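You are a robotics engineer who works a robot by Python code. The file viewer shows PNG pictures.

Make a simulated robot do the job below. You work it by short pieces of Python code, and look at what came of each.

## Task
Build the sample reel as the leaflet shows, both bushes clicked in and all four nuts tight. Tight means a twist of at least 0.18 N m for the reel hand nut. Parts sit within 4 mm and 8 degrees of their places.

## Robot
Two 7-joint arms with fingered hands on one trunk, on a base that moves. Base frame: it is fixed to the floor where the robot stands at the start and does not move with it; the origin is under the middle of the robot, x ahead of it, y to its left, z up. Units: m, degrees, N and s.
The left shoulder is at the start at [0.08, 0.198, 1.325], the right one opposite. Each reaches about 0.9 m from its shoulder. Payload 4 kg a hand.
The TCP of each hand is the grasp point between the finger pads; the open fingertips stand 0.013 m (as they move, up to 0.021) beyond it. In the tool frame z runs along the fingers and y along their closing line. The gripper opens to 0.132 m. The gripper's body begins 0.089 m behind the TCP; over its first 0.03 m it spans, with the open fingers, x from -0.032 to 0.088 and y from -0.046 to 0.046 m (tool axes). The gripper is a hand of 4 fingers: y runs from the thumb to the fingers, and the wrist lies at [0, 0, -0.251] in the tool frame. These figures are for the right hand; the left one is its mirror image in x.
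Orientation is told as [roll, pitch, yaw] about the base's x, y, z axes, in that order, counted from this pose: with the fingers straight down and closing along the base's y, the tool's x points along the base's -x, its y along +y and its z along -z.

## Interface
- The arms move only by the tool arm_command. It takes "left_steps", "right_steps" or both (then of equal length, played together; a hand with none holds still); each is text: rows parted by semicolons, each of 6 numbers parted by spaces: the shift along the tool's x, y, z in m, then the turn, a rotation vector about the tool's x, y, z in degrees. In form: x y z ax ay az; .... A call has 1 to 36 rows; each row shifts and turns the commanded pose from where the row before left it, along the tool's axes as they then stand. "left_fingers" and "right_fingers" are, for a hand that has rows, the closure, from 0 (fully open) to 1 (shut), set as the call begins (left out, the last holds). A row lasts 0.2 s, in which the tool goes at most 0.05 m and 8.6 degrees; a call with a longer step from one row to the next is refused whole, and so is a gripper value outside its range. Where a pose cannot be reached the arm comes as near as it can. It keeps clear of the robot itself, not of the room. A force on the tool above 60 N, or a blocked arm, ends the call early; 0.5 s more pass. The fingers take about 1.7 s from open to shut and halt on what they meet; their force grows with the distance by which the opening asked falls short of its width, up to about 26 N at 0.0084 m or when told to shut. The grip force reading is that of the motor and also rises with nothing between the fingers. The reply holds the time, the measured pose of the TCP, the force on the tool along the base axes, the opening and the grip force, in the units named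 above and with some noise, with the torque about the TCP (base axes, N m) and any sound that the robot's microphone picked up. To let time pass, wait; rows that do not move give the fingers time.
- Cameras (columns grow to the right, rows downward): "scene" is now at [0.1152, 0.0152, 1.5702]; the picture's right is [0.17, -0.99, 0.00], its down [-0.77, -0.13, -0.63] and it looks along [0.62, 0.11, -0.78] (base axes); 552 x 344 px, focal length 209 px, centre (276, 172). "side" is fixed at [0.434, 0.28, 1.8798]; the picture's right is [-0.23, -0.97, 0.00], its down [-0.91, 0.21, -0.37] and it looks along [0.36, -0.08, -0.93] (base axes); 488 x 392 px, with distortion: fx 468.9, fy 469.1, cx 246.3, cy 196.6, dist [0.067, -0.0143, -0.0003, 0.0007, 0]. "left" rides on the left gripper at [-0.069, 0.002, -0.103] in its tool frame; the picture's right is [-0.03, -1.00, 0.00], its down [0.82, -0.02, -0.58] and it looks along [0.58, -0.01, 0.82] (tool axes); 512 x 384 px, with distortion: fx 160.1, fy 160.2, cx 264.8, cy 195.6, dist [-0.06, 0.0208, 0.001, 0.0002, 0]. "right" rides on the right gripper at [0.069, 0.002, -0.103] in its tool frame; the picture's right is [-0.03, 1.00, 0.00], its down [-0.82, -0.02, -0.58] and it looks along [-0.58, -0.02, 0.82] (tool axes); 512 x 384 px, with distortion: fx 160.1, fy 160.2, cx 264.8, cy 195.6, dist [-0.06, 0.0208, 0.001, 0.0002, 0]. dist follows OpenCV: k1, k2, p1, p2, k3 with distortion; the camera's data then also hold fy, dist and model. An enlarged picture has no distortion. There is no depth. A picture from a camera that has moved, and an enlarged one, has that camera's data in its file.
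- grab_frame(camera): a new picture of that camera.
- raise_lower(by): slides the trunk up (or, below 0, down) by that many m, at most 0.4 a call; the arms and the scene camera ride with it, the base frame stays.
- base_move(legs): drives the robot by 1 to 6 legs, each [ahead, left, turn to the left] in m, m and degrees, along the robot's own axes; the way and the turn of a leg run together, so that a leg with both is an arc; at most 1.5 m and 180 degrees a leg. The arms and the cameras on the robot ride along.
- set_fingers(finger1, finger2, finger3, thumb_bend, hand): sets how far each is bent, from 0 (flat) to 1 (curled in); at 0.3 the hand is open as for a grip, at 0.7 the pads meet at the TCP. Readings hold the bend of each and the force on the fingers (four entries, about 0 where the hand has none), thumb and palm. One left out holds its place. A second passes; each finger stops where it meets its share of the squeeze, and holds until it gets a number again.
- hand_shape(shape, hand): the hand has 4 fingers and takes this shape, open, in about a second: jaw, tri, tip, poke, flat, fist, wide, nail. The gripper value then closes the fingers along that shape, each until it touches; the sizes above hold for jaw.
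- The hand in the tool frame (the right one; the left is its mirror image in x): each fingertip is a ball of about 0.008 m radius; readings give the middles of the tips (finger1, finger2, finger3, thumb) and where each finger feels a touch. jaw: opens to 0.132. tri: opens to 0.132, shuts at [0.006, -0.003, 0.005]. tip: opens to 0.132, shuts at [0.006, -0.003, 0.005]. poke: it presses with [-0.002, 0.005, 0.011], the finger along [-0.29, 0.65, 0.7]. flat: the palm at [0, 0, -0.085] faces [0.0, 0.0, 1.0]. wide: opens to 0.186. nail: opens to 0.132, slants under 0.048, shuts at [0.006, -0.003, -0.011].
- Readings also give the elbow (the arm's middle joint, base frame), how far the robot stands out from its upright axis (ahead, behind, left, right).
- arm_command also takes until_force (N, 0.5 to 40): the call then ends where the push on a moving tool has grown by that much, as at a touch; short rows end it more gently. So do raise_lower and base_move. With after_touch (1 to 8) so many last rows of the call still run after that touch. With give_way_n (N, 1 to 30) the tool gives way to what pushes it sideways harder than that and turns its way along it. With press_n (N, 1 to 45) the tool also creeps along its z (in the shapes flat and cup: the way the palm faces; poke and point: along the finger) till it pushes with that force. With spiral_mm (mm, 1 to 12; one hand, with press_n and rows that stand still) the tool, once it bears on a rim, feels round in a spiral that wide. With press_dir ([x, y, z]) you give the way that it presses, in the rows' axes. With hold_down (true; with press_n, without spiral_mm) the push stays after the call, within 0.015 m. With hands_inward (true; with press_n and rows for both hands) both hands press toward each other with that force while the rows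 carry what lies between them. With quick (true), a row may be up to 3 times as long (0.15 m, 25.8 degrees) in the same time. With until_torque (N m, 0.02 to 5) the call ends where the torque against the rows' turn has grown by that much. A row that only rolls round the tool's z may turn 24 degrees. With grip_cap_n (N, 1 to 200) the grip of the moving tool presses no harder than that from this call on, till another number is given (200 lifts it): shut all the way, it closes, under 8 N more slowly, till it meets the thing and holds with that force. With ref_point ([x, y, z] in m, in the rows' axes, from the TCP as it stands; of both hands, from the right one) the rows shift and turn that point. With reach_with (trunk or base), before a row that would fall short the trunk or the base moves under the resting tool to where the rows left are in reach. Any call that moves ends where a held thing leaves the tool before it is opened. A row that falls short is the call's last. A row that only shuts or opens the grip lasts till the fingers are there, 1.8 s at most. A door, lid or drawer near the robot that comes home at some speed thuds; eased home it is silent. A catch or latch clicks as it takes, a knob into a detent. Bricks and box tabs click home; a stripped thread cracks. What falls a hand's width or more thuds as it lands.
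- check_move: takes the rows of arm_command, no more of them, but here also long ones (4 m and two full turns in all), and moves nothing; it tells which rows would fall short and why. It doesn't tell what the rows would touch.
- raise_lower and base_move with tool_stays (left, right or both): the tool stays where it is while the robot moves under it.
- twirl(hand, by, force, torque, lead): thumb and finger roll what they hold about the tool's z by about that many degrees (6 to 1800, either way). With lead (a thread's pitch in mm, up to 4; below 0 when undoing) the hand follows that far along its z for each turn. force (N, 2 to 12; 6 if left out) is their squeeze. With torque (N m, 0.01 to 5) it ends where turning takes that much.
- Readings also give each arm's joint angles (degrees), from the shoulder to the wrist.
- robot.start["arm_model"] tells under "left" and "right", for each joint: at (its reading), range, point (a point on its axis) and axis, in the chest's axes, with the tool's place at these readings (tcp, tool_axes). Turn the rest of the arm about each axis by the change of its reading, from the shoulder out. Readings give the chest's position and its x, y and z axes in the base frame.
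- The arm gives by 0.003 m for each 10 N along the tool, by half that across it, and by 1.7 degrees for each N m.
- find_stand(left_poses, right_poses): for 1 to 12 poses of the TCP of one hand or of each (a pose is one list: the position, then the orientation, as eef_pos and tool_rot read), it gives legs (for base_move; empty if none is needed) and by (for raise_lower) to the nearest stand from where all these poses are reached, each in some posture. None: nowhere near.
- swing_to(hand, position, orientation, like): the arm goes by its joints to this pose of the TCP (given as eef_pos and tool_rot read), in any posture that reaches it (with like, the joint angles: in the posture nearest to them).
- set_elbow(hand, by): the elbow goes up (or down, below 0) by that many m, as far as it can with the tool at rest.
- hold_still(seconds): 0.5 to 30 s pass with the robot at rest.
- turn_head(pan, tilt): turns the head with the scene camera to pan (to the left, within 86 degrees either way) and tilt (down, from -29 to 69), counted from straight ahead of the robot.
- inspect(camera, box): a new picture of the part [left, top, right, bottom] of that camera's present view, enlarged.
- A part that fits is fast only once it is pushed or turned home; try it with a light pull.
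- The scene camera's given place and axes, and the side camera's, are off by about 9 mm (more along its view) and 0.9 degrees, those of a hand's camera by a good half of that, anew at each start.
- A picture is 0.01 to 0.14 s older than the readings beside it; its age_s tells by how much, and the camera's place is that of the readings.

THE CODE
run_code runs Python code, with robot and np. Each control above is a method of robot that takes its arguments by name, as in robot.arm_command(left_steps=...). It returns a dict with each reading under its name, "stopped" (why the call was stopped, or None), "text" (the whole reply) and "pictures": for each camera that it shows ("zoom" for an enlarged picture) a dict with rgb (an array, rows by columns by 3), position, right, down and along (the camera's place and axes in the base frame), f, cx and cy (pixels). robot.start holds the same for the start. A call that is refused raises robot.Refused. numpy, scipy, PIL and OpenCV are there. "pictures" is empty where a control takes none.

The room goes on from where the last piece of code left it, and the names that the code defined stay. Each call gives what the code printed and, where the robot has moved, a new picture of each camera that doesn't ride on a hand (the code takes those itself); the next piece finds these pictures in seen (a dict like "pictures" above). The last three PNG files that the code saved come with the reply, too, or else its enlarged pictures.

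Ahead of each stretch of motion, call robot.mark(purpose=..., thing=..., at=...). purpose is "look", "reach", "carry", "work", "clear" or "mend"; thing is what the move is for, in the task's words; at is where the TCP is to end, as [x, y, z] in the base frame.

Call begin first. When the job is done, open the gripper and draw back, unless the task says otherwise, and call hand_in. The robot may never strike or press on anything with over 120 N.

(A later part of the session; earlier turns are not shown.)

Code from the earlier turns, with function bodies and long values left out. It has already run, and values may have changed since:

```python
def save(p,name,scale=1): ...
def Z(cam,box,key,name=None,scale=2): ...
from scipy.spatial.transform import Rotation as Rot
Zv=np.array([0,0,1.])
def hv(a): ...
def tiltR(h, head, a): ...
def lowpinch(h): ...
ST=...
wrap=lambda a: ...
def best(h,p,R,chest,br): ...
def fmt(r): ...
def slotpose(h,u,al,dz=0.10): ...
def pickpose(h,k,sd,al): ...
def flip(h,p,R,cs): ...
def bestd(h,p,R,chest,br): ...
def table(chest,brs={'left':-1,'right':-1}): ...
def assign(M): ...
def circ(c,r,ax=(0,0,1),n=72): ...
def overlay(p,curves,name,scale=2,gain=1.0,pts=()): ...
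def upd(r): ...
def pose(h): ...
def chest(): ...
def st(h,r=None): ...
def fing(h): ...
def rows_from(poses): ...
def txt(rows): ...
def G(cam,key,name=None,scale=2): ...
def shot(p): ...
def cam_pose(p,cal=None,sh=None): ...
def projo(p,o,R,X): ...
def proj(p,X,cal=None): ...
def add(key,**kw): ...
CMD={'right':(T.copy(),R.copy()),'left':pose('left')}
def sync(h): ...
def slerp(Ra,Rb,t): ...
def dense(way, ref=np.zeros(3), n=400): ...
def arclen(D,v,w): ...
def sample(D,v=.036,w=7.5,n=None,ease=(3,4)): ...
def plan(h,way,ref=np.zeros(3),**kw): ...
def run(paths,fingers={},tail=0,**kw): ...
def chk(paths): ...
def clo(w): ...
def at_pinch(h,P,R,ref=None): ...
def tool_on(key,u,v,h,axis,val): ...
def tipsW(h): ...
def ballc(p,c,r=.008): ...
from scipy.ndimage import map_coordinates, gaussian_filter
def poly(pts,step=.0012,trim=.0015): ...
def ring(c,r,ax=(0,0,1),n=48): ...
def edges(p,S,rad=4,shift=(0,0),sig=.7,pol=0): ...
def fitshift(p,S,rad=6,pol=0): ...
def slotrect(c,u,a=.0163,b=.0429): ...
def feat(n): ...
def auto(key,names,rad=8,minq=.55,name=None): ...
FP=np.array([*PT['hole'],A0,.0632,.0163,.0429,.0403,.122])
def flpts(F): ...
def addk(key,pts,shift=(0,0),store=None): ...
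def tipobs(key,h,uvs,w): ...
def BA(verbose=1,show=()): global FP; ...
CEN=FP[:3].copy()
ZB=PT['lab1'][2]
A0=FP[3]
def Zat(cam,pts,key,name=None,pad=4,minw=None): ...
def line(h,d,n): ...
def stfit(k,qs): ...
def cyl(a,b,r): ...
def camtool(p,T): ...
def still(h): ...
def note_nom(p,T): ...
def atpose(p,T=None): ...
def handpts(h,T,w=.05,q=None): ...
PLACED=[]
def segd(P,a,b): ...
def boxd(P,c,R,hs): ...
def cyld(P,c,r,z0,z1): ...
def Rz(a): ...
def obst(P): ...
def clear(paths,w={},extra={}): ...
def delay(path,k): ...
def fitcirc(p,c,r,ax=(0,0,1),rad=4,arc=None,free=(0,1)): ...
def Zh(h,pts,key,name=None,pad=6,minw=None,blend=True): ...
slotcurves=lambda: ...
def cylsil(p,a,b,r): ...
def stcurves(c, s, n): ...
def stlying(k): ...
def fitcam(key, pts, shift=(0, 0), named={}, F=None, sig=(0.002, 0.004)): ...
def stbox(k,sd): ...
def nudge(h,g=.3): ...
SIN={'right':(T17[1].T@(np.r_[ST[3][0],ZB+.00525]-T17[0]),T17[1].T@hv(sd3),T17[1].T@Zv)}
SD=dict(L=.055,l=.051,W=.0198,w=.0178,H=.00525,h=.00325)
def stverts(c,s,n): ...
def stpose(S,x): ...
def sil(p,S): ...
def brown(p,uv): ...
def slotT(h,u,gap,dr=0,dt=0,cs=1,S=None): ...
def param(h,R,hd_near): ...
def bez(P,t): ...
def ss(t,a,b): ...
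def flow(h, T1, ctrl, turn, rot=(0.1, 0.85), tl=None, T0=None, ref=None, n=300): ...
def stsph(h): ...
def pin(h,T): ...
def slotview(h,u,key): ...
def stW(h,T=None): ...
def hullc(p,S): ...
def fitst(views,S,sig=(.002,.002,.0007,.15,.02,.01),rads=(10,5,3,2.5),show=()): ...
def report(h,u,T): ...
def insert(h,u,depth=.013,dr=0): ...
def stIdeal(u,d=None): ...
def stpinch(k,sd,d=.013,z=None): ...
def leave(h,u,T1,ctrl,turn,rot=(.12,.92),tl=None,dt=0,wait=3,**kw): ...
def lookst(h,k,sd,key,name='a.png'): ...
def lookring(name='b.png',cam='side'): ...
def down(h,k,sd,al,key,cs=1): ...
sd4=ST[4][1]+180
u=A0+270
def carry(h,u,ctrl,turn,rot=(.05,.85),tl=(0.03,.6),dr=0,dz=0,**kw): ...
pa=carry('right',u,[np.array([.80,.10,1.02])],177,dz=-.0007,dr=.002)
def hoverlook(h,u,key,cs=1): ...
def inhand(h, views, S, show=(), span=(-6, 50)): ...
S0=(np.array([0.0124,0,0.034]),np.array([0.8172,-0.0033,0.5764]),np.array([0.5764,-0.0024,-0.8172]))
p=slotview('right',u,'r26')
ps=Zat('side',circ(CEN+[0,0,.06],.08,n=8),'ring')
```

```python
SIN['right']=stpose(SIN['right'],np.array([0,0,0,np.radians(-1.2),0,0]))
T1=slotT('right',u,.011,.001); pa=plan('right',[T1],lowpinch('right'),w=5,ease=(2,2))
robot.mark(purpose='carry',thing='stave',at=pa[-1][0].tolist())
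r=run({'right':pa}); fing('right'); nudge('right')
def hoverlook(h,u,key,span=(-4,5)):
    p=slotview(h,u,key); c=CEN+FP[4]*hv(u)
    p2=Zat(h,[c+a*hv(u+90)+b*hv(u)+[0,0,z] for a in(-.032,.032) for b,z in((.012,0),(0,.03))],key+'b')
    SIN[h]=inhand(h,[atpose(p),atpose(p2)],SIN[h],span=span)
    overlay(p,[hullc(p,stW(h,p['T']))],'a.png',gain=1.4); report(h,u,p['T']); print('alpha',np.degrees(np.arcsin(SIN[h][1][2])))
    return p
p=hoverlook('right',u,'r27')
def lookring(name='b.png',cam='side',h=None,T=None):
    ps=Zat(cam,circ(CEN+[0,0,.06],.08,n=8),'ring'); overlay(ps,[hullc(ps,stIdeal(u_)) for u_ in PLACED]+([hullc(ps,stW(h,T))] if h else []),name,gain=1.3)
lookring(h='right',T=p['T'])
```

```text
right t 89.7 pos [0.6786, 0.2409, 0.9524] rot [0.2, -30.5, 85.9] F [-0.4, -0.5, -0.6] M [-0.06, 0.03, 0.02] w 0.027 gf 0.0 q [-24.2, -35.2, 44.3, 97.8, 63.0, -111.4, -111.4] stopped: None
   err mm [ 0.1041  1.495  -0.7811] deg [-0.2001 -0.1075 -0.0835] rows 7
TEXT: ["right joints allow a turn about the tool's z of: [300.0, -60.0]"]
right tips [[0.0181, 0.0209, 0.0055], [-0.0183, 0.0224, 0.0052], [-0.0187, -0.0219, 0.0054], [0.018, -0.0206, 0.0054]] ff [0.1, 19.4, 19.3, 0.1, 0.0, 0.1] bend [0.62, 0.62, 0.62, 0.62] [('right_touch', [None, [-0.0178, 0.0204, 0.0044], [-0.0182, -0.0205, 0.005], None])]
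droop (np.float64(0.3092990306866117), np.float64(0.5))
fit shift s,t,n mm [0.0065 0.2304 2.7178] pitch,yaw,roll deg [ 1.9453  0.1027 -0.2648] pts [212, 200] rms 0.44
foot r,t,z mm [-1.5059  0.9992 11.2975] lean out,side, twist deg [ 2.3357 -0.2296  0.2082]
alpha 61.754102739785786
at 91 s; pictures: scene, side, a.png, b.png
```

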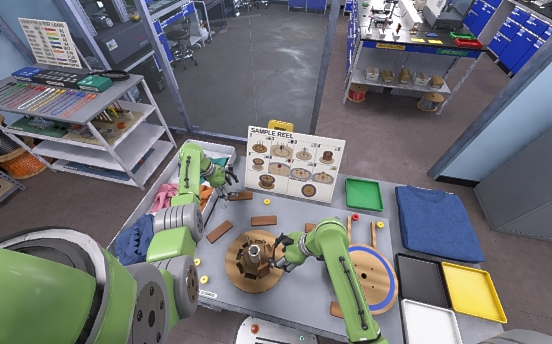

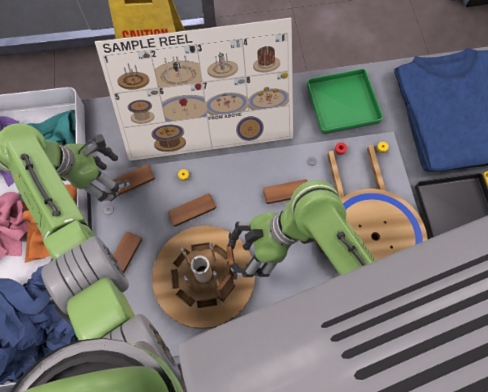

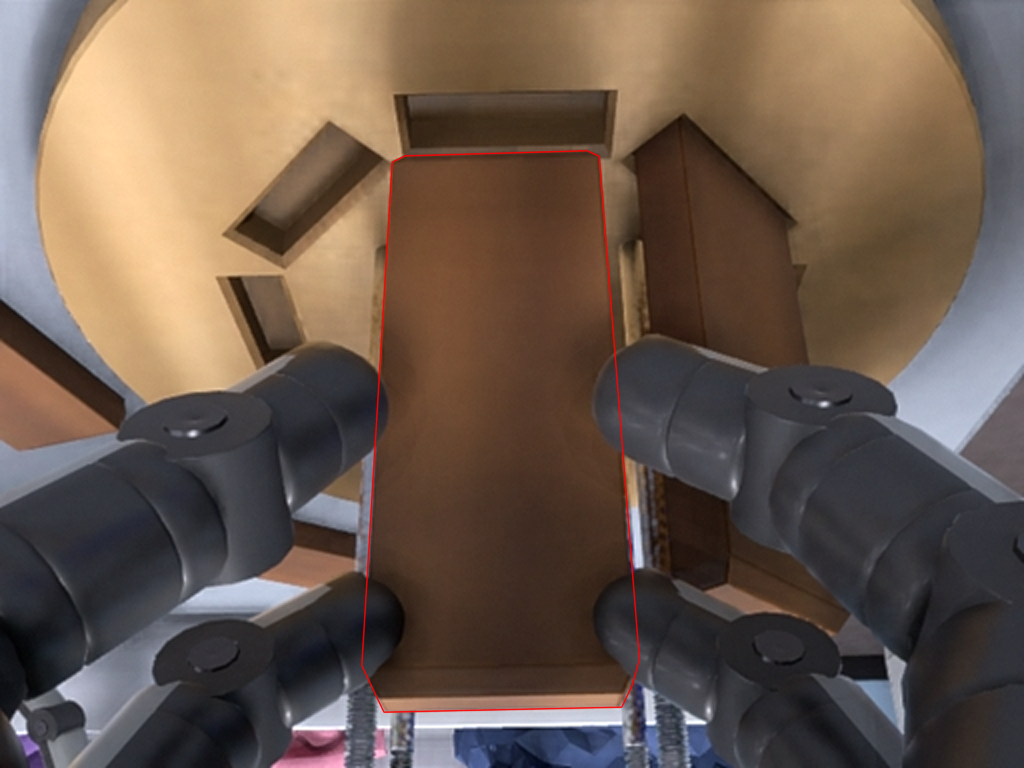

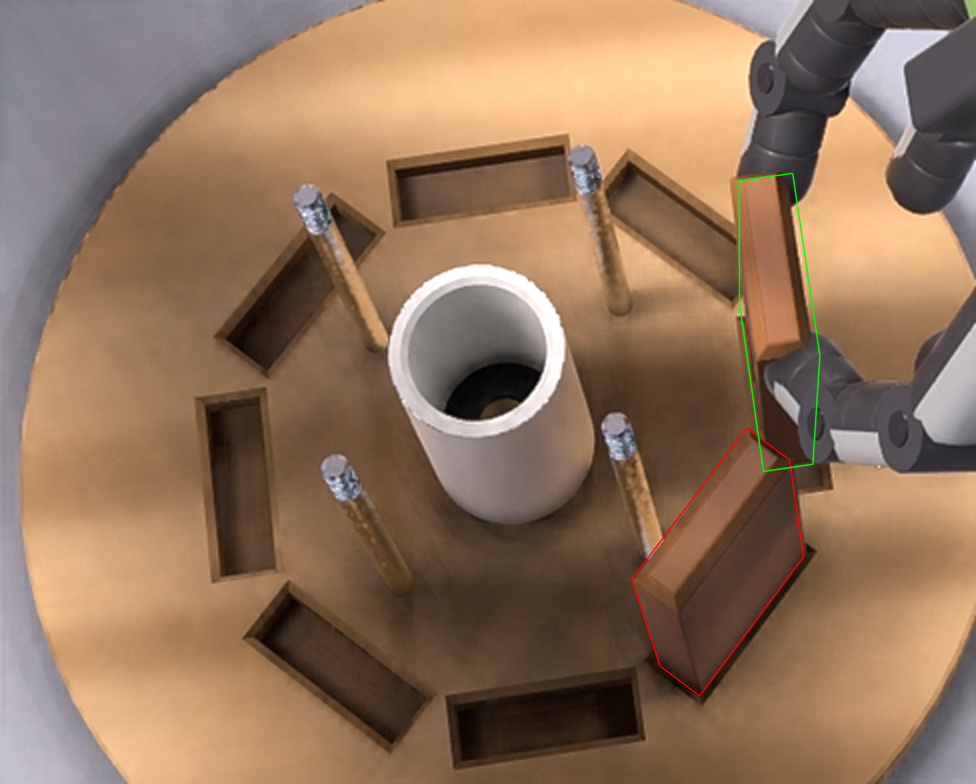

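```python
q=fitcam('r27',[(393,94),(617,90),(611,156),(329,122),(391,163),(284,267),(223,235),(683,112),(622,159),(798,222),(216,277),(283,275)],(0,4))
def joint(h,u,T,key,show=()):
    p=atpose(slotview(h,u,key),T); c=CEN+FP[4]*hv(u); ps=Zat('side',[c+[a,b,z] for a in(-.03,.03) for b in(-.03,.03) for z in(0,.12)],key+'s')
    S=stW(h,T); S=fitst([p,ps],S,sig=(.004,.003,.004,.1,.03,.02),rads=(8,5,3,2.5),show=show)
    SIN[h]=(T[1].T@(S[0]-T[0]),T[1].T@S[1],T[1].T@S[2]); CMD[h]=T; report(h,u,T)
joint('right',u,q['T'],'r28',['a.png','b.png'])
c,s,n=stW('right'); b=c+s*.055-CEN-FP[4]*hv(u)
if np.linalg.norm(b[:2])<.005 and abs(s@hv(u))<.07:
    r=insert('right',u); lookring('c.png',h='right')
```

```text
r27 [('k60', 5), ('k61', 6), ('k53', 5), ('k71', 7), ('k72', 2), ('k73', 5), ('k70', 6), ('k50', 4), ('k53', 6), ('k51', 3), ('k01', 6), ('k02', 5)]
  tool shift [ 0.8857 -1.1786 -0.2185]
  cam shift mm [ 0.6758 -1.1471 -0.1998] deg [-0.0102 -0.0064 -0.1041] rms px 2.2206204723335503
fit shift s,t,n mm [ 1.0686  0.3678 -1.9203] pitch,yaw,roll deg [-1.7754 -0.064  -0.7399] pts [213, 115] rms 0.64
foot r,t,z mm [0.6655 2.2544 9.8866] lean out,side, twist deg [ 0.5502 -0.1915  0.8377]
right t 96.5 pos [0.6775, 0.243, 0.9327] rot [0.2, -30.1, 85.1] F [1.1, 0.6, 0.6] M [0.01, -0.01, 0.0] w 0.027 gf 0.0 q [-25.2, -34.7, 41.6, 97.0, 59.9, -106.9, -113.5] stopped: stopped in row 8 (right hand): the force on the tool changed by as much as was asked; the commanded pose now lies on the row's line, as far along as the tool got
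   err mm [-0.1845  1.809   2.2789] deg [ 0.0624 -0.18    0.1216] rows 8
TEXT: ["right joints allow a turn about the tool's z of: [300.0, -60.0]", "stopped in row 8 (right hand): the force on the tool changed by as much as was asked; the commanded pose now lies on the row's line, as far along as the tool got"]
right tips [[0.0181, 0.0209, 0.0055], [-0.0187, 0.0204, 0.005], [-0.0179, -0.0215, 0.0049], [0.018, -0.0206, 0.0054]] ff [0.0, 21.3, 21.6, 0.0, 0.0, 0.0] bend [0.62, 0.62, 0.62, 0.62] [('right_touch', [None, [-0.0194, 0.0197, 0.0057], [-0.0175, -0.0193, 0.0051], None])]
foot r,t,z mm [  0.0004  -0.     -10.0439] lean out,side, twist deg [-0.0005  0.      0.    ]
at 97 s; pictures: scene, side, a.png, b.png, c.png
```

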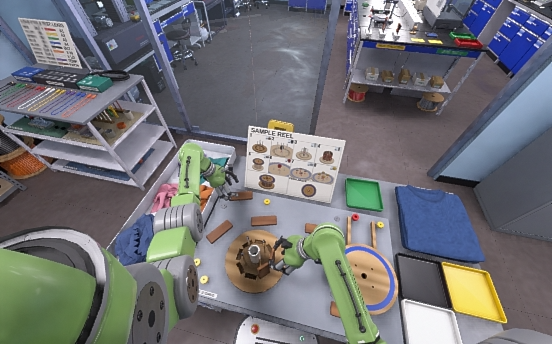

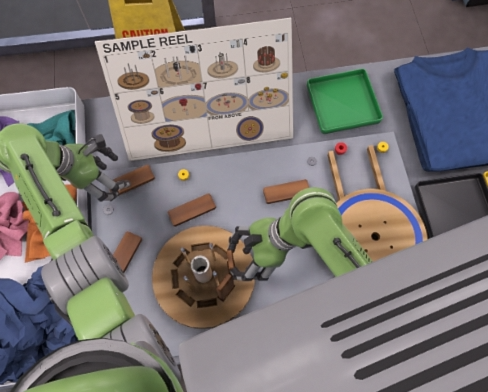

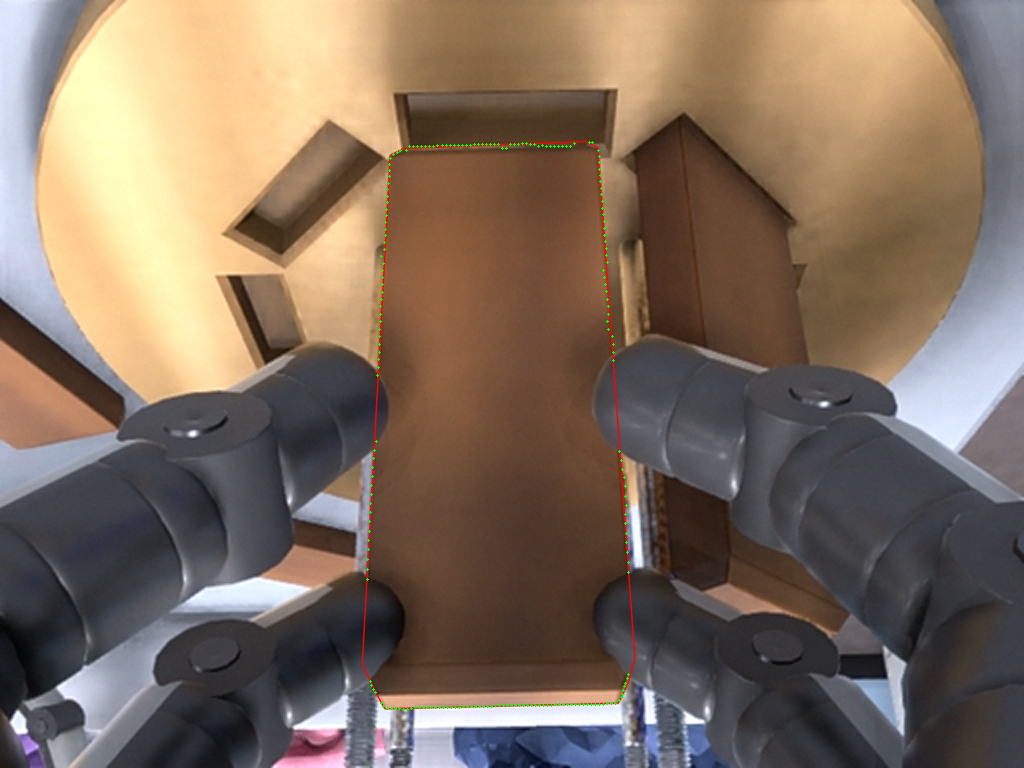

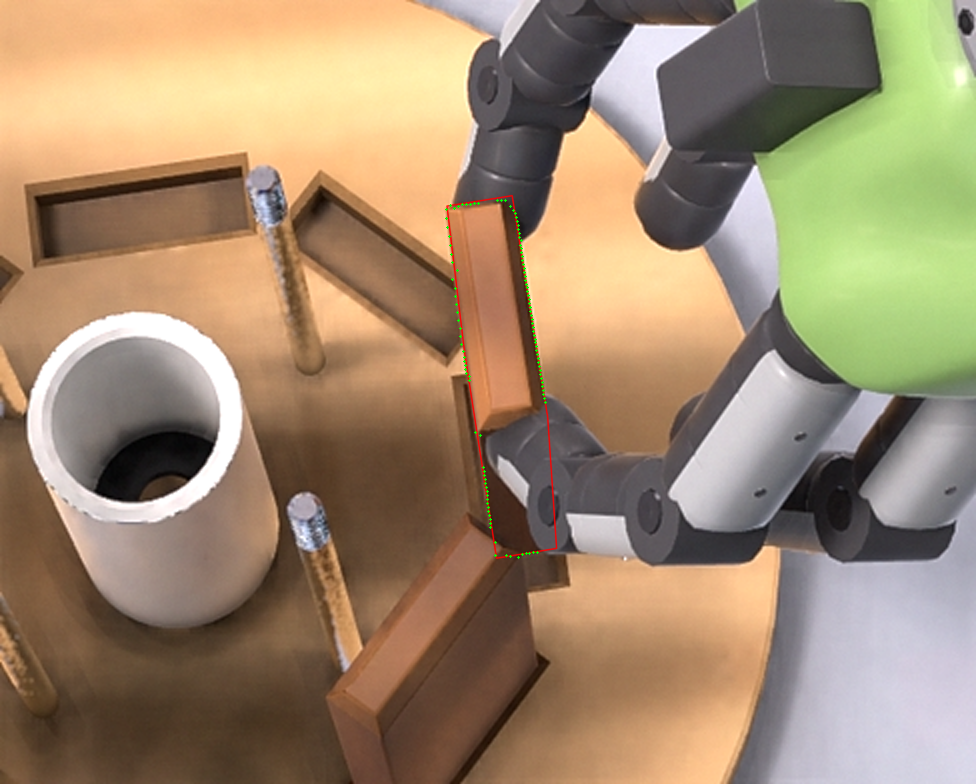

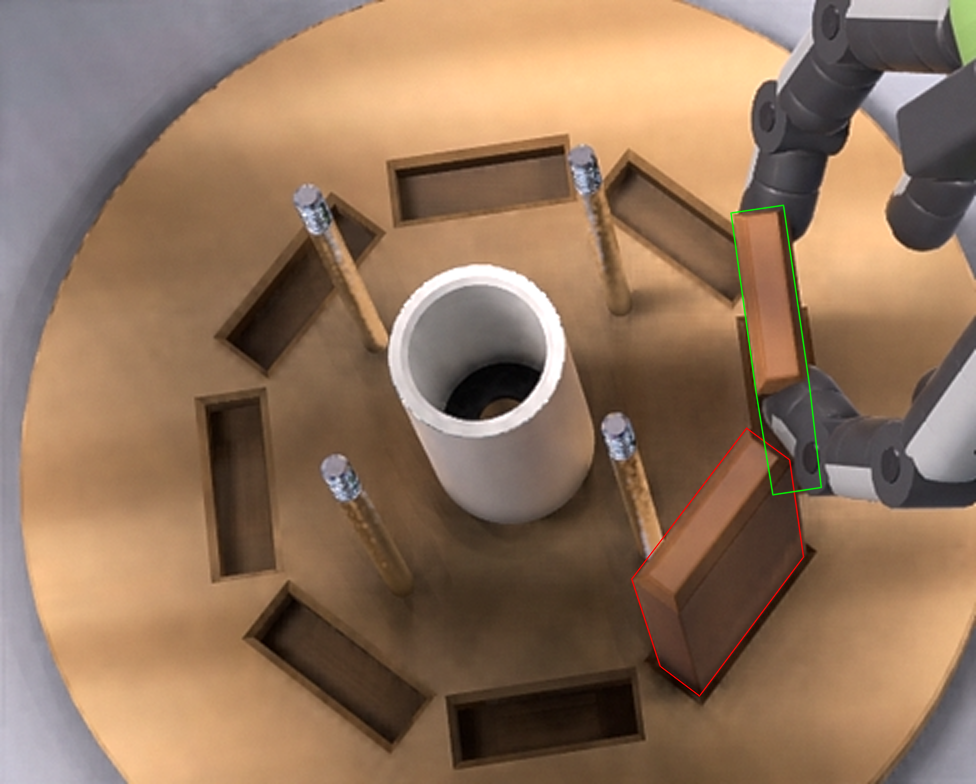

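```python
PLACED.append(u)
def release(h,b2,b3,lower=True):
    robot.mark(purpose='clear',thing='stave',at=CMD[h][0].tolist())
    kw=dict(finger2=b2,finger3=b3) if lower else dict(finger1=b2,thumb_bend=b3)
    r=upd(robot.set_fingers(hand=h,**kw)); st(h); fing(h)
    p=Z(h,[205,160,325,240],'rel'); save({'rgb':np.clip(p['rgb']*1.6,0,255)},'a.png',2); lookring()
release('right',.584,.576)
```

```text
right t 97.6 pos [0.6773, 0.243, 0.9325] rot [0.3, -30.0, 85.1] F [-0.3, 0.0, 0.6] M [0.0, 0.0, -0.01] w 0.0271 gf 0.0 q [-25.2, -34.7, 41.6, 97.0, 59.9, -106.9, -113.4] stopped: None
right tips [[0.0181, 0.0209, 0.0055], [-0.0183, 0.0277, 0.0046], [-0.0184, -0.0299, 0.0051], [0.018, -0.0206, 0.0054]] ff [0.1, 0.1, 0.0, 0.1, 0.0, 0.1] bend [0.62, 0.58, 0.57, 0.62] [('right_touch', [None, [-0.0194, 0.0197, 0.0057], [-0.0175, -0.0193, 0.0051], None])]
at 98 s; pictures: scene, side, a.png, b.png
```

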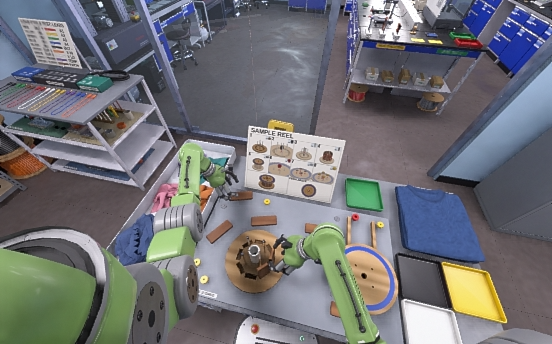

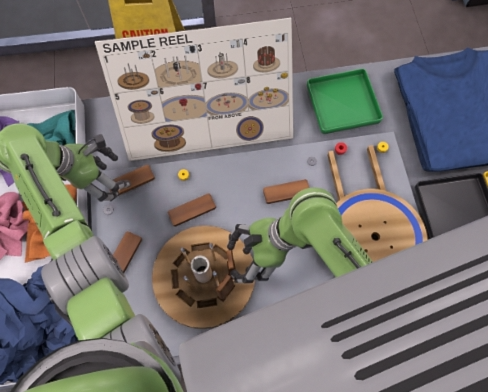

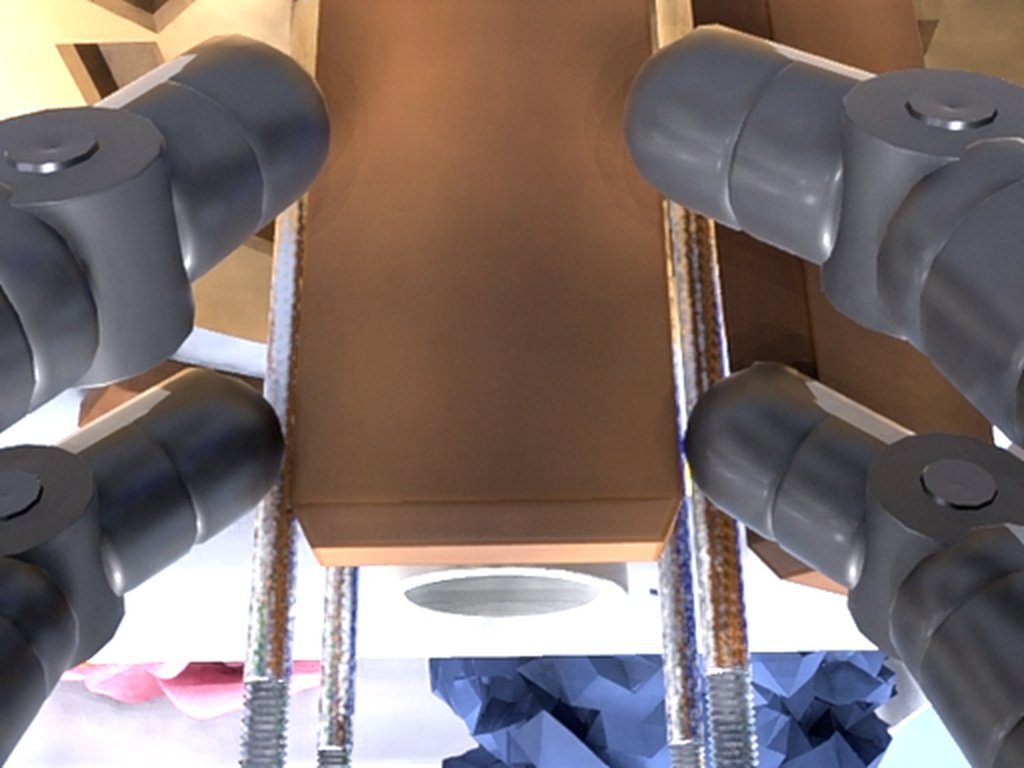

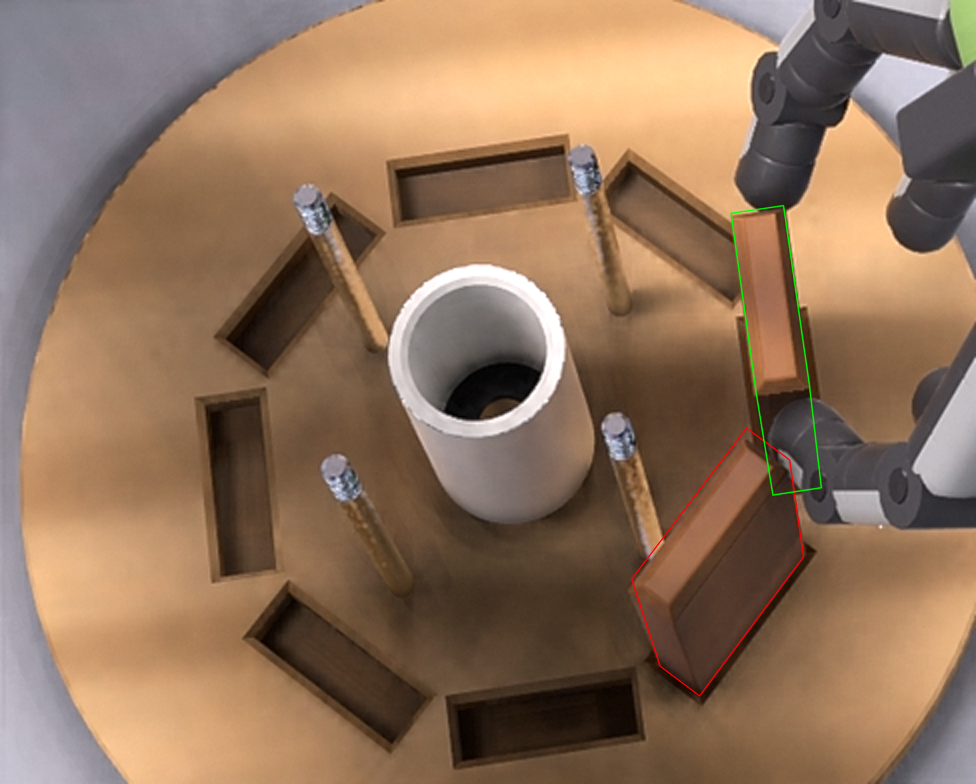

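```python
sd5=ST[5][1]; R5=tiltR('right',sd5,35); P5=stpinch(5,sd5)
pa=leave('right',u,at_pinch('right',P5+[0,0,.04],R5),[np.array([.76,.15,1.0]),P5+[-.01,0,.11]],3,wait=0,rot=(.15,.92),v=.032)
clear({'right':pa},{'right':.043}); chk({'right':pa})
robot.mark(purpose='reach',thing='stave',at=pa[-1][0].tolist())
r=run({'right':pa}); nudge('right')
lookst('right',5,sd5,'r29'); lookring(); lookring('c.png','scene')
```

```text
right wrist range [  11. -144. -114.] [  68. -107.  -98.] end [ -33.   15.   49.   12.   11. -119. -105.]
clear mm {('r', 'board'): (41, 14, 21), ('r', 'rods'): (28, 0, 14), ('r', 'staves'): (-1, 0, 14)} rows 14
check: every row is in reach
right fingertips at the last pose, as now bent (base frame): [[0.82, 0.11, 0.902], [0.813, 0.139, 0.882], [0.871, 0.139, 0.882], [0.862, 0.109, 0.902]]
Traceback (most recent call last):
  File "code84", line 6, in <module>
    r=run({'right':pa}); nudge('right')
  File "code28", line 38, in run
    r=upd(robot.arm_command(**a,**kw))
          ~~~~~~~~~~~~~~~~~^^^^^^^^^^
Refused: row 7 steps farther than a row can; nothing moved
at 98 s; pictures: scene, side
```

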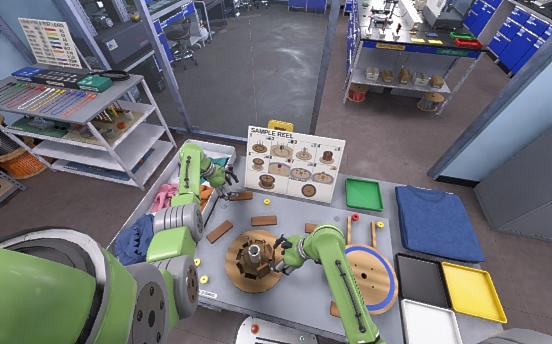

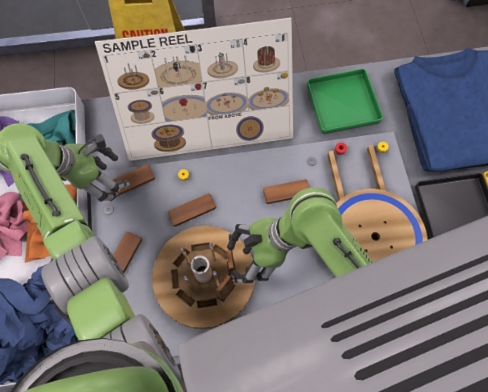

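```python
def ortho(R): U,_,Vt=np.linalg.svd(R); return U@Vt
print(np.round([np.linalg.norm(r_[3:]) for r_ in rows_from(pa)],2),np.abs(CMD['right'][1].T@CMD['right'][1]-np.eye(3)).max())
def arclen(D,v,w):
    Rs=Rot.from_matrix(np.array([d[1] for d in D])); P=np.array([d[0] for d in D])
    return np.r_[0,np.cumsum(np.maximum(np.maximum(np.linalg.norm(np.diff(P,axis=0),axis=1)/v,np.degrees((Rs[:-1].inv()*Rs[1:]).magnitude())/w),1e-9))]
_slotT=slotT
def slotT(h,u,gap,dr=0,dt=0,cs=1,S=None):
    c,s,n=S or SIN[h]; s=s/np.linalg.norm(s); n=n-s*(n@s); n/=np.linalg.norm(n); return _slotT(h,u,gap,dr,dt,cs,(c,s,n))
CMD['right']=(CMD['right'][0],ortho(CMD['right'][1]))
pa=leave('right',u,at_pinch('right',P5+[0,0,.04],R5),[np.array([.76,.15,1.0]),P5+[-.01,0,.11]],3,wait=0,rot=(.15,.92),v=.032)
print(np.round([np.linalg.norm(r_[3:]) for r_ in rows_from(pa)],2))
robot.mark(purpose='reach',thing='stave',at=pa[-1][0].tolist())
r=run({'right':pa}); nudge('right')
lookst('right',5,sd5,'r29'); lookring(); lookring('c.png','scene')
```

```text
[ 0.    0.    0.    0.    1.56  7.95 10.65 12.23 12.65 11.25  6.98  1.93  0.    0.  ] 0.00012223292347757209
[0.   0.   0.   0.   1.69 7.57 7.89 7.89 7.89 7.89 7.89 7.89 6.59 2.03 0.   0.  ]
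right t 101.4 pos [0.8423, 0.128, 0.8964] rot [-0.2, 34.9, 89.5] F [0.4, -0.3, -0.2] M [0.04, -0.01, 0.0] w 0.0271 gf 0.2 q [-32.9, 17.3, 25.2, 45.0, 19.8, -134.2, -100.6] stopped: None
   err mm [ 0.7758  2.3214 -0.2621] deg [ 0.0987 -0.1647  0.0146] rows 16
TEXT: ["right joints allow a turn about the tool's z of: [270.0, -70.0]"]
fit shift s,t,n mm [ 0.9794 -0.598   0.0346] pitch,yaw,roll deg [ 1.189  -0.164   0.0064] pts [255] rms 0.47
((np.float64(0.8405901803883519), np.float64(0.09467399821544123)), np.float64(-90.56397160758345))
at 101 s; pictures: scene, side, a.png, b.png, c.png
```

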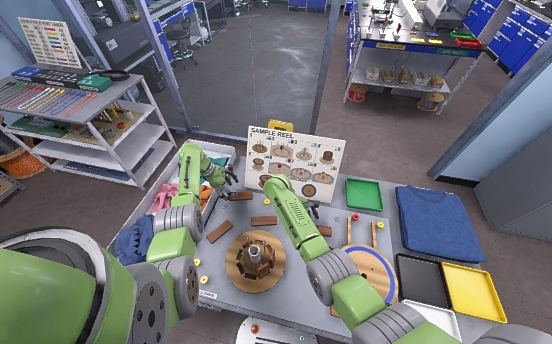

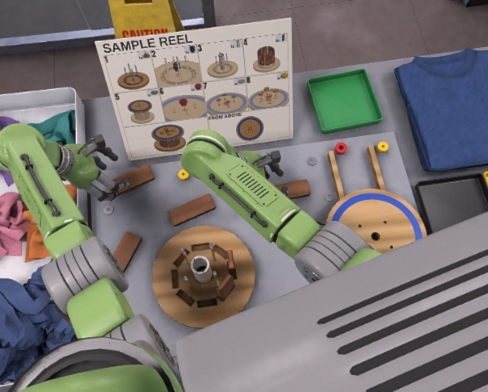

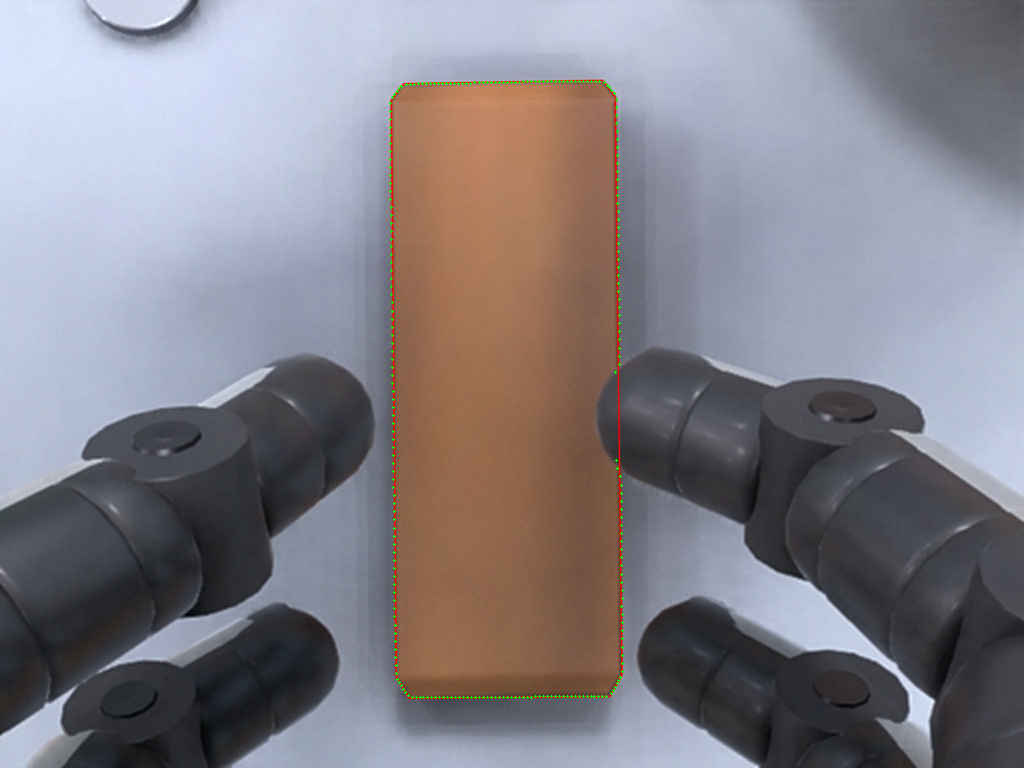

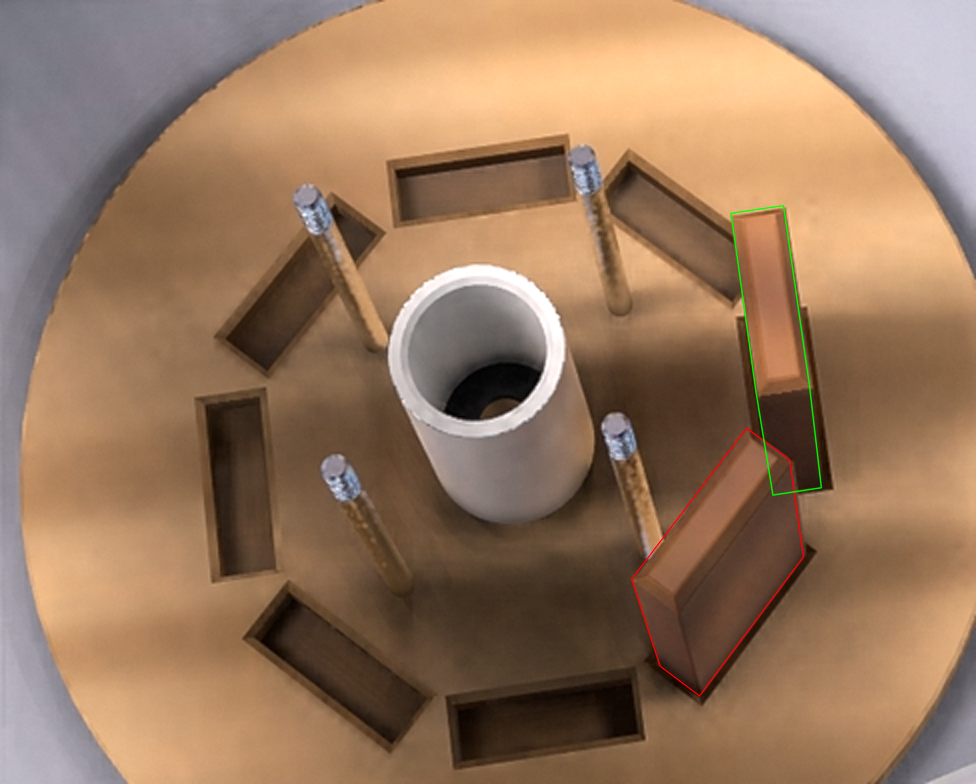

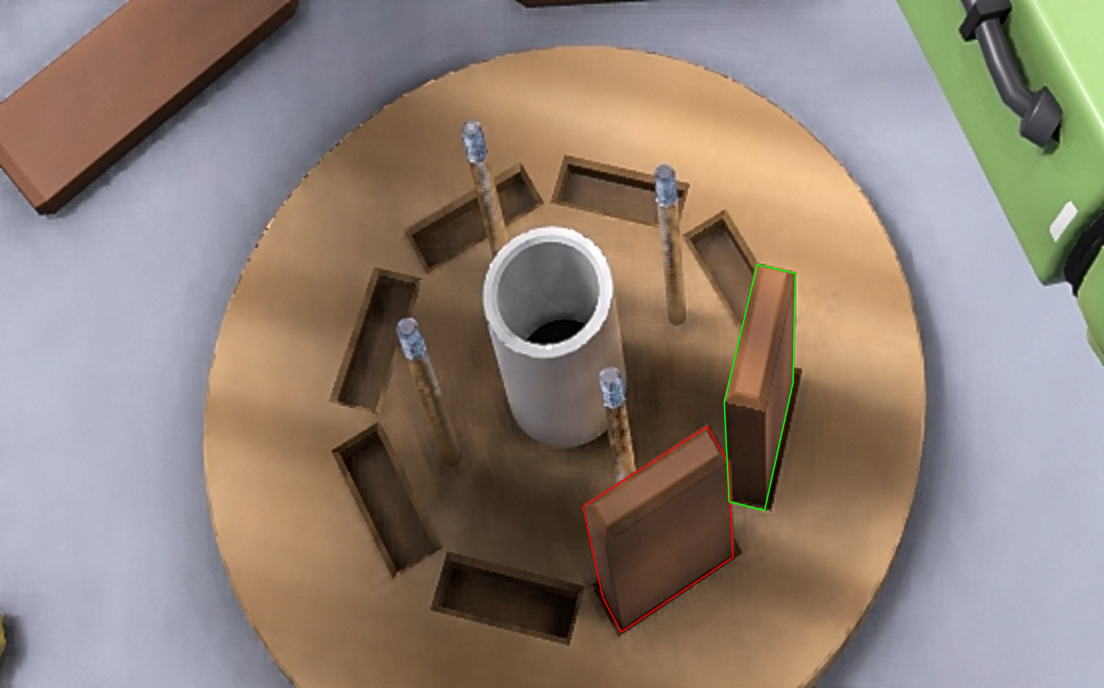

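```python
SD.update(H=.0055,h=.0035)
def down(h,k,sd,al,key,cs=1,zc=.0103):
    R=tiltR(h,sd,al); P=stpinch(k,sd,.014,ZB+zc); T=flip(h,*at_pinch(h,P,R),cs)
    pa=plan(h,[(T[0]+[0,0,.015],T[1]),T],v=.011,ease=(2,3))
    robot.mark(purpose='reach',thing='stave',at=pa[-1][0].tolist())
    r=run({h:pa},{h:clo(.054)}); nudge(h); old=np.array(ST[k][0])
    p=lookst(h,k,sd,key); T=p['T']; sd=sd+wrap(ST[k][1]-sd+90)%180-90
    SIN[h]=(T[1].T@(np.r_[ST[k][0],ZB+SD['H']]-T[0]),T[1].T@hv(sd),T[1].T@Zv); print('in tool',SIN[h])
    return np.linalg.norm(old-ST[k][0])<.004
def pinch_lift(h,key,to=(0,0,.075),cs=1):
    c,s,n=SIN[h]; T0=CMD[h]; dy=(c-s*.041)[1]; T1=(T0[0]+T0[1][:,1]*dy,T0[1]); SIN[h]=(c-[0,dy,0],s,n)
    if abs(dy)>.0007: pa=[T0,T1]
    else: pa=[T0,T0]; SIN[h]=(c,s,n)
    robot.mark(purpose='reach',thing='stave',at=pa[-1][0].tolist())
    r=run({h:pa},{h:clo(.026)},tail=8,grip_cap_n=20); fing(h)
    pa=plan(h,[(CMD[h][0]+[0,0,.03],T0[1]),(CMD[h][0]+np.array(to),T0[1])],v=.022,ease=(3,2))
    robot.mark(purpose='carry',thing='stave',at=pa[-1][0].tolist())
    r=run({h:pa}); fing(h); nudge(h)
    V=stverts(*SIN[h]); V=np.vstack([V,stverts(*stpose(SIN[h],np.array([0,0,0,.5,0,0])))]); p=atpose(Zat(h,CMD[h][0]+V@CMD[h][1].T,key,pad=8))
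    SIN[h]=inhand(h,[p],SIN[h],['a.png'],span=(-3,40)); print('alpha',np.degrees(np.arcsin(SIN[h][1][2])))
sd5=ST[5][1]
if down('right',5,sd5,35,'r30'): pinch_lift('right','r31')
```

```text
right t 103.1 pos [0.8416, 0.1258, 0.8576] rot [-0.1, 35.1, 89.6] F [0.6, -0.4, 1.3] M [0.0, 0.09, 0.05] w 0.054 gf 0.1 q [-32.8, 21.7, 18.0, 40.7, 13.8, -123.9, -103.9] stopped: None
   err mm [0.7232 2.0043 0.8379] deg [-0.1007 -0.081   0.2214] rows 7
TEXT: ["right joints allow a turn about the tool's z of: [270.0, -60.0]"]
fit shift s,t,n mm [-0.7716 -0.4062  0.0309] pitch,yaw,roll deg [ 1.1411 -0.0191  0.0097] pts [268] rms 0.48
((np.float64(0.8401791806016973), np.float64(0.09553771323377462)), np.float64(-90.58296814498001))
in tool (array([0.013 , 0.0011, 0.0336]), array([0.8186, 0.004 , 0.5744]), array([ 0.5744, -0.0014, -0.8186]))
right t 106.2 pos [0.8398, 0.1262, 0.857] rot [-0.2, 34.9, 89.6] F [-0.2, 1.0, 2.8] M [0.02, 0.05, 0.05] w 0.0269 gf 0.1 q [-32.9, 21.3, 18.4, 41.0, 14.1, -124.2, -103.8] stopped: None
   err mm [-0.3413  1.7947 -0.0131] deg [ 0.1289 -0.1403  0.2122] rows 9
TEXT: ["right joints allow a turn about the tool's z of: [270.0, -60.0]"]
right tips [[0.0175, 0.0219, 0.0051], [-0.0186, 0.0248, 0.0057], [-0.0183, -0.0262, 0.0061], [0.018, -0.02, 0.0053]] ff [0.0, 12.9, 11.4, 0.0, 0.1, 0.0] bend [0.62, 0.6, 0.59, 0.62] [('right_touch', [None, [-0.0188, 0.02, 0.0069], [-0.0192, -0.0207, 0.0065], None])]
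right t 107.9 pos [0.8403, 0.1256, 0.9319] rot [-0.2, 34.9, 89.5] F [-0.1, 0.4, -0.2] M [0.0, -0.05, 0.0] w 0.0268 gf 0.1 q [-32.8, 12.8, 33.5, 46.9, 25.6, -143.4, -97.1] stopped: None
   err mm [ 0.1587  1.1947 -0.1131] deg [ 0.1287 -0.1404  0.1122] rows 6
TEXT: ["right joints allow a turn about the tool's z of: [270.0, -80.0]"]
right tips [[0.0175, 0.0219, 0.0051], [-0.018, 0.0242, 0.0068], [-0.0179, -0.0247, 0.0058], [0.018, -0.02, 0.0053]] ff [0.0, 16.7, 16.7, 0.1, 0.0, 0.0] bend [0.62, 0.6, 0.59, 0.62] [('right_touch', [None, [-0.018, 0.0201, 0.0055], [-0.0179, -0.0198, 0.0061], None])]
droop (np.float64(0.2423076923076923), np.float64(3.0))
fit shift s,t,n mm [1.0805 0.1123 0.1209] pitch,yaw,roll deg [ 1.5896  0.4954 -0.0918] pts [235] rms 0.47
alpha 39.64834270641992
at 108 s; pictures: scene, side, a.png
```

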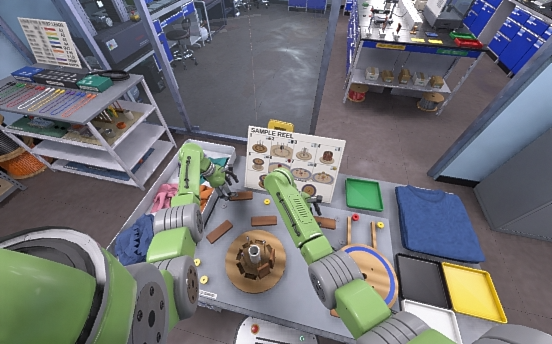

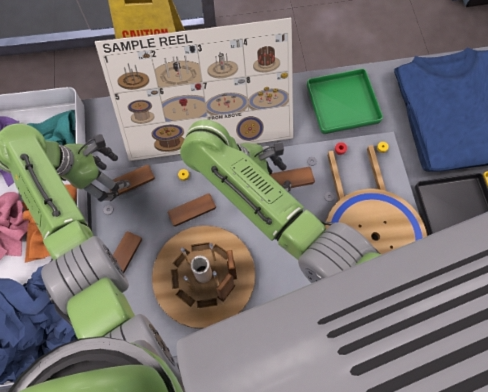

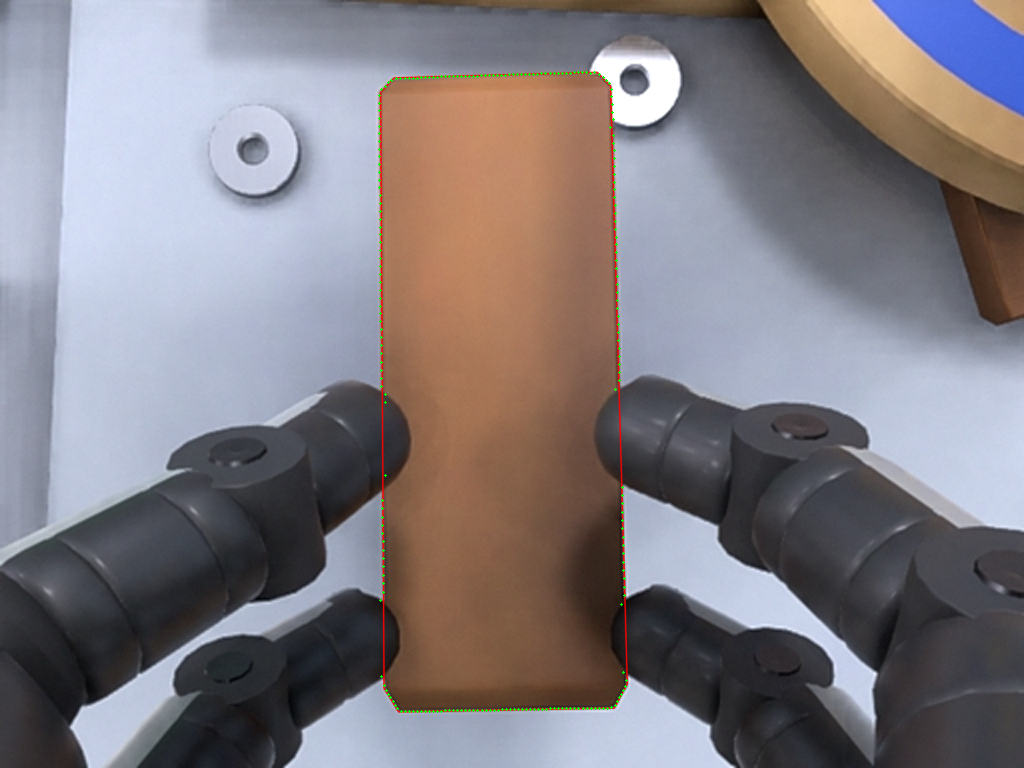

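```python
def carry(h,u,ctrl,turn,rot=(0,.85),tl=(0,.75),dr=.001,cs=1,**kw):
    T1=slotT(h,u,.012,dr); P1=pin(h,T1); P0=pin(h,CMD[h])
    D=flow(h,T1,[P0+[0,0,.06]]+ctrl+[P1+.06*hv(u)+[0,0,.03],P1+.006*hv(u)+[0,0,.028]],turn,rot=rot,tl=tl)
    pa=sample(D,**{**dict(v=.034,w=8,ease=(2,4.5)),**kw})
    clear({h:pa},{h:.035},{h:stsph(h)}); t=robot.check_move(**{h+'_steps':txt(rows_from(pa))})['text']; print(t.split('\n')[0]); return pa,t.startswith('every row')
def go_hover(h,u,pa,key):
    robot.mark(purpose='carry',thing='stave',at=pa[-1][0].tolist())
    r=run({h:pa}); fing(h); nudge(h); p=hoverlook(h,u,key,span=(-5,10)); lookring(h=h,T=p['T']); return p
u=A0+315
pa,ok=carry('right',u,[],42)
if ok: p=go_hover('right',u,pa,'r32')
```

```text
right wrist range [  26. -147. -144.] [ 105. -141.  -97.] end [ -15.    3.   40.   46.  101. -141. -144.]
clear mm {('r', 'board'): (27, 16, 48), ('r', 'rods'): (14, 16, 40), ('r', 'base'): (10, 16, 48), ('r', 'staves'): (5, 16, 14)} rows 16
every row is in reach
right t 111.6 pos [0.7406, 0.2638, 0.9481] rot [0.5, -50.6, 130.5] F [-0.4, 0.3, -0.1] M [-0.02, 0.0, -0.03] w 0.0267 gf 0.1 q [-14.6, 3.1, 40.6, 44.2, 100.6, -139.8, -145.3] stopped: None
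   err mm [0.8075 0.3505 0.5329] deg [ 0.1514  0.2069 -0.0584] rows 16
TEXT: ["right joints allow a turn about the tool's z of: [340.0, -30.0]"]
right tips [[0.0175, 0.0219, 0.0051], [-0.018, 0.0242, 0.0068], [-0.0179, -0.0247, 0.0058], [0.018, -0.02, 0.0053]] ff [0.1, 22.0, 22.0, 0.0, 0.0, 0.0] bend [0.62, 0.6, 0.6, 0.62] [('right_touch', [None, [-0.0186, 0.0202, 0.0061], [-0.0182, -0.0193, 0.0061], None])]
droop (np.float64(0.320128317857036), np.float64(-2.0))
fit shift s,t,n mm [ 0.1898 -0.3772  0.092 ] pitch,yaw,roll deg [ 0.9565  0.1724 -0.045 ] pts [211, 171] rms 0.52
foot r,t,z mm [ 3.2971  1.4322 12.5204] lean out,side, twist deg [-0.8586 -0.1518 -0.0276]
alpha 38.604543332179254
at 112 s; pictures: scene, side, a.png, b.png
```

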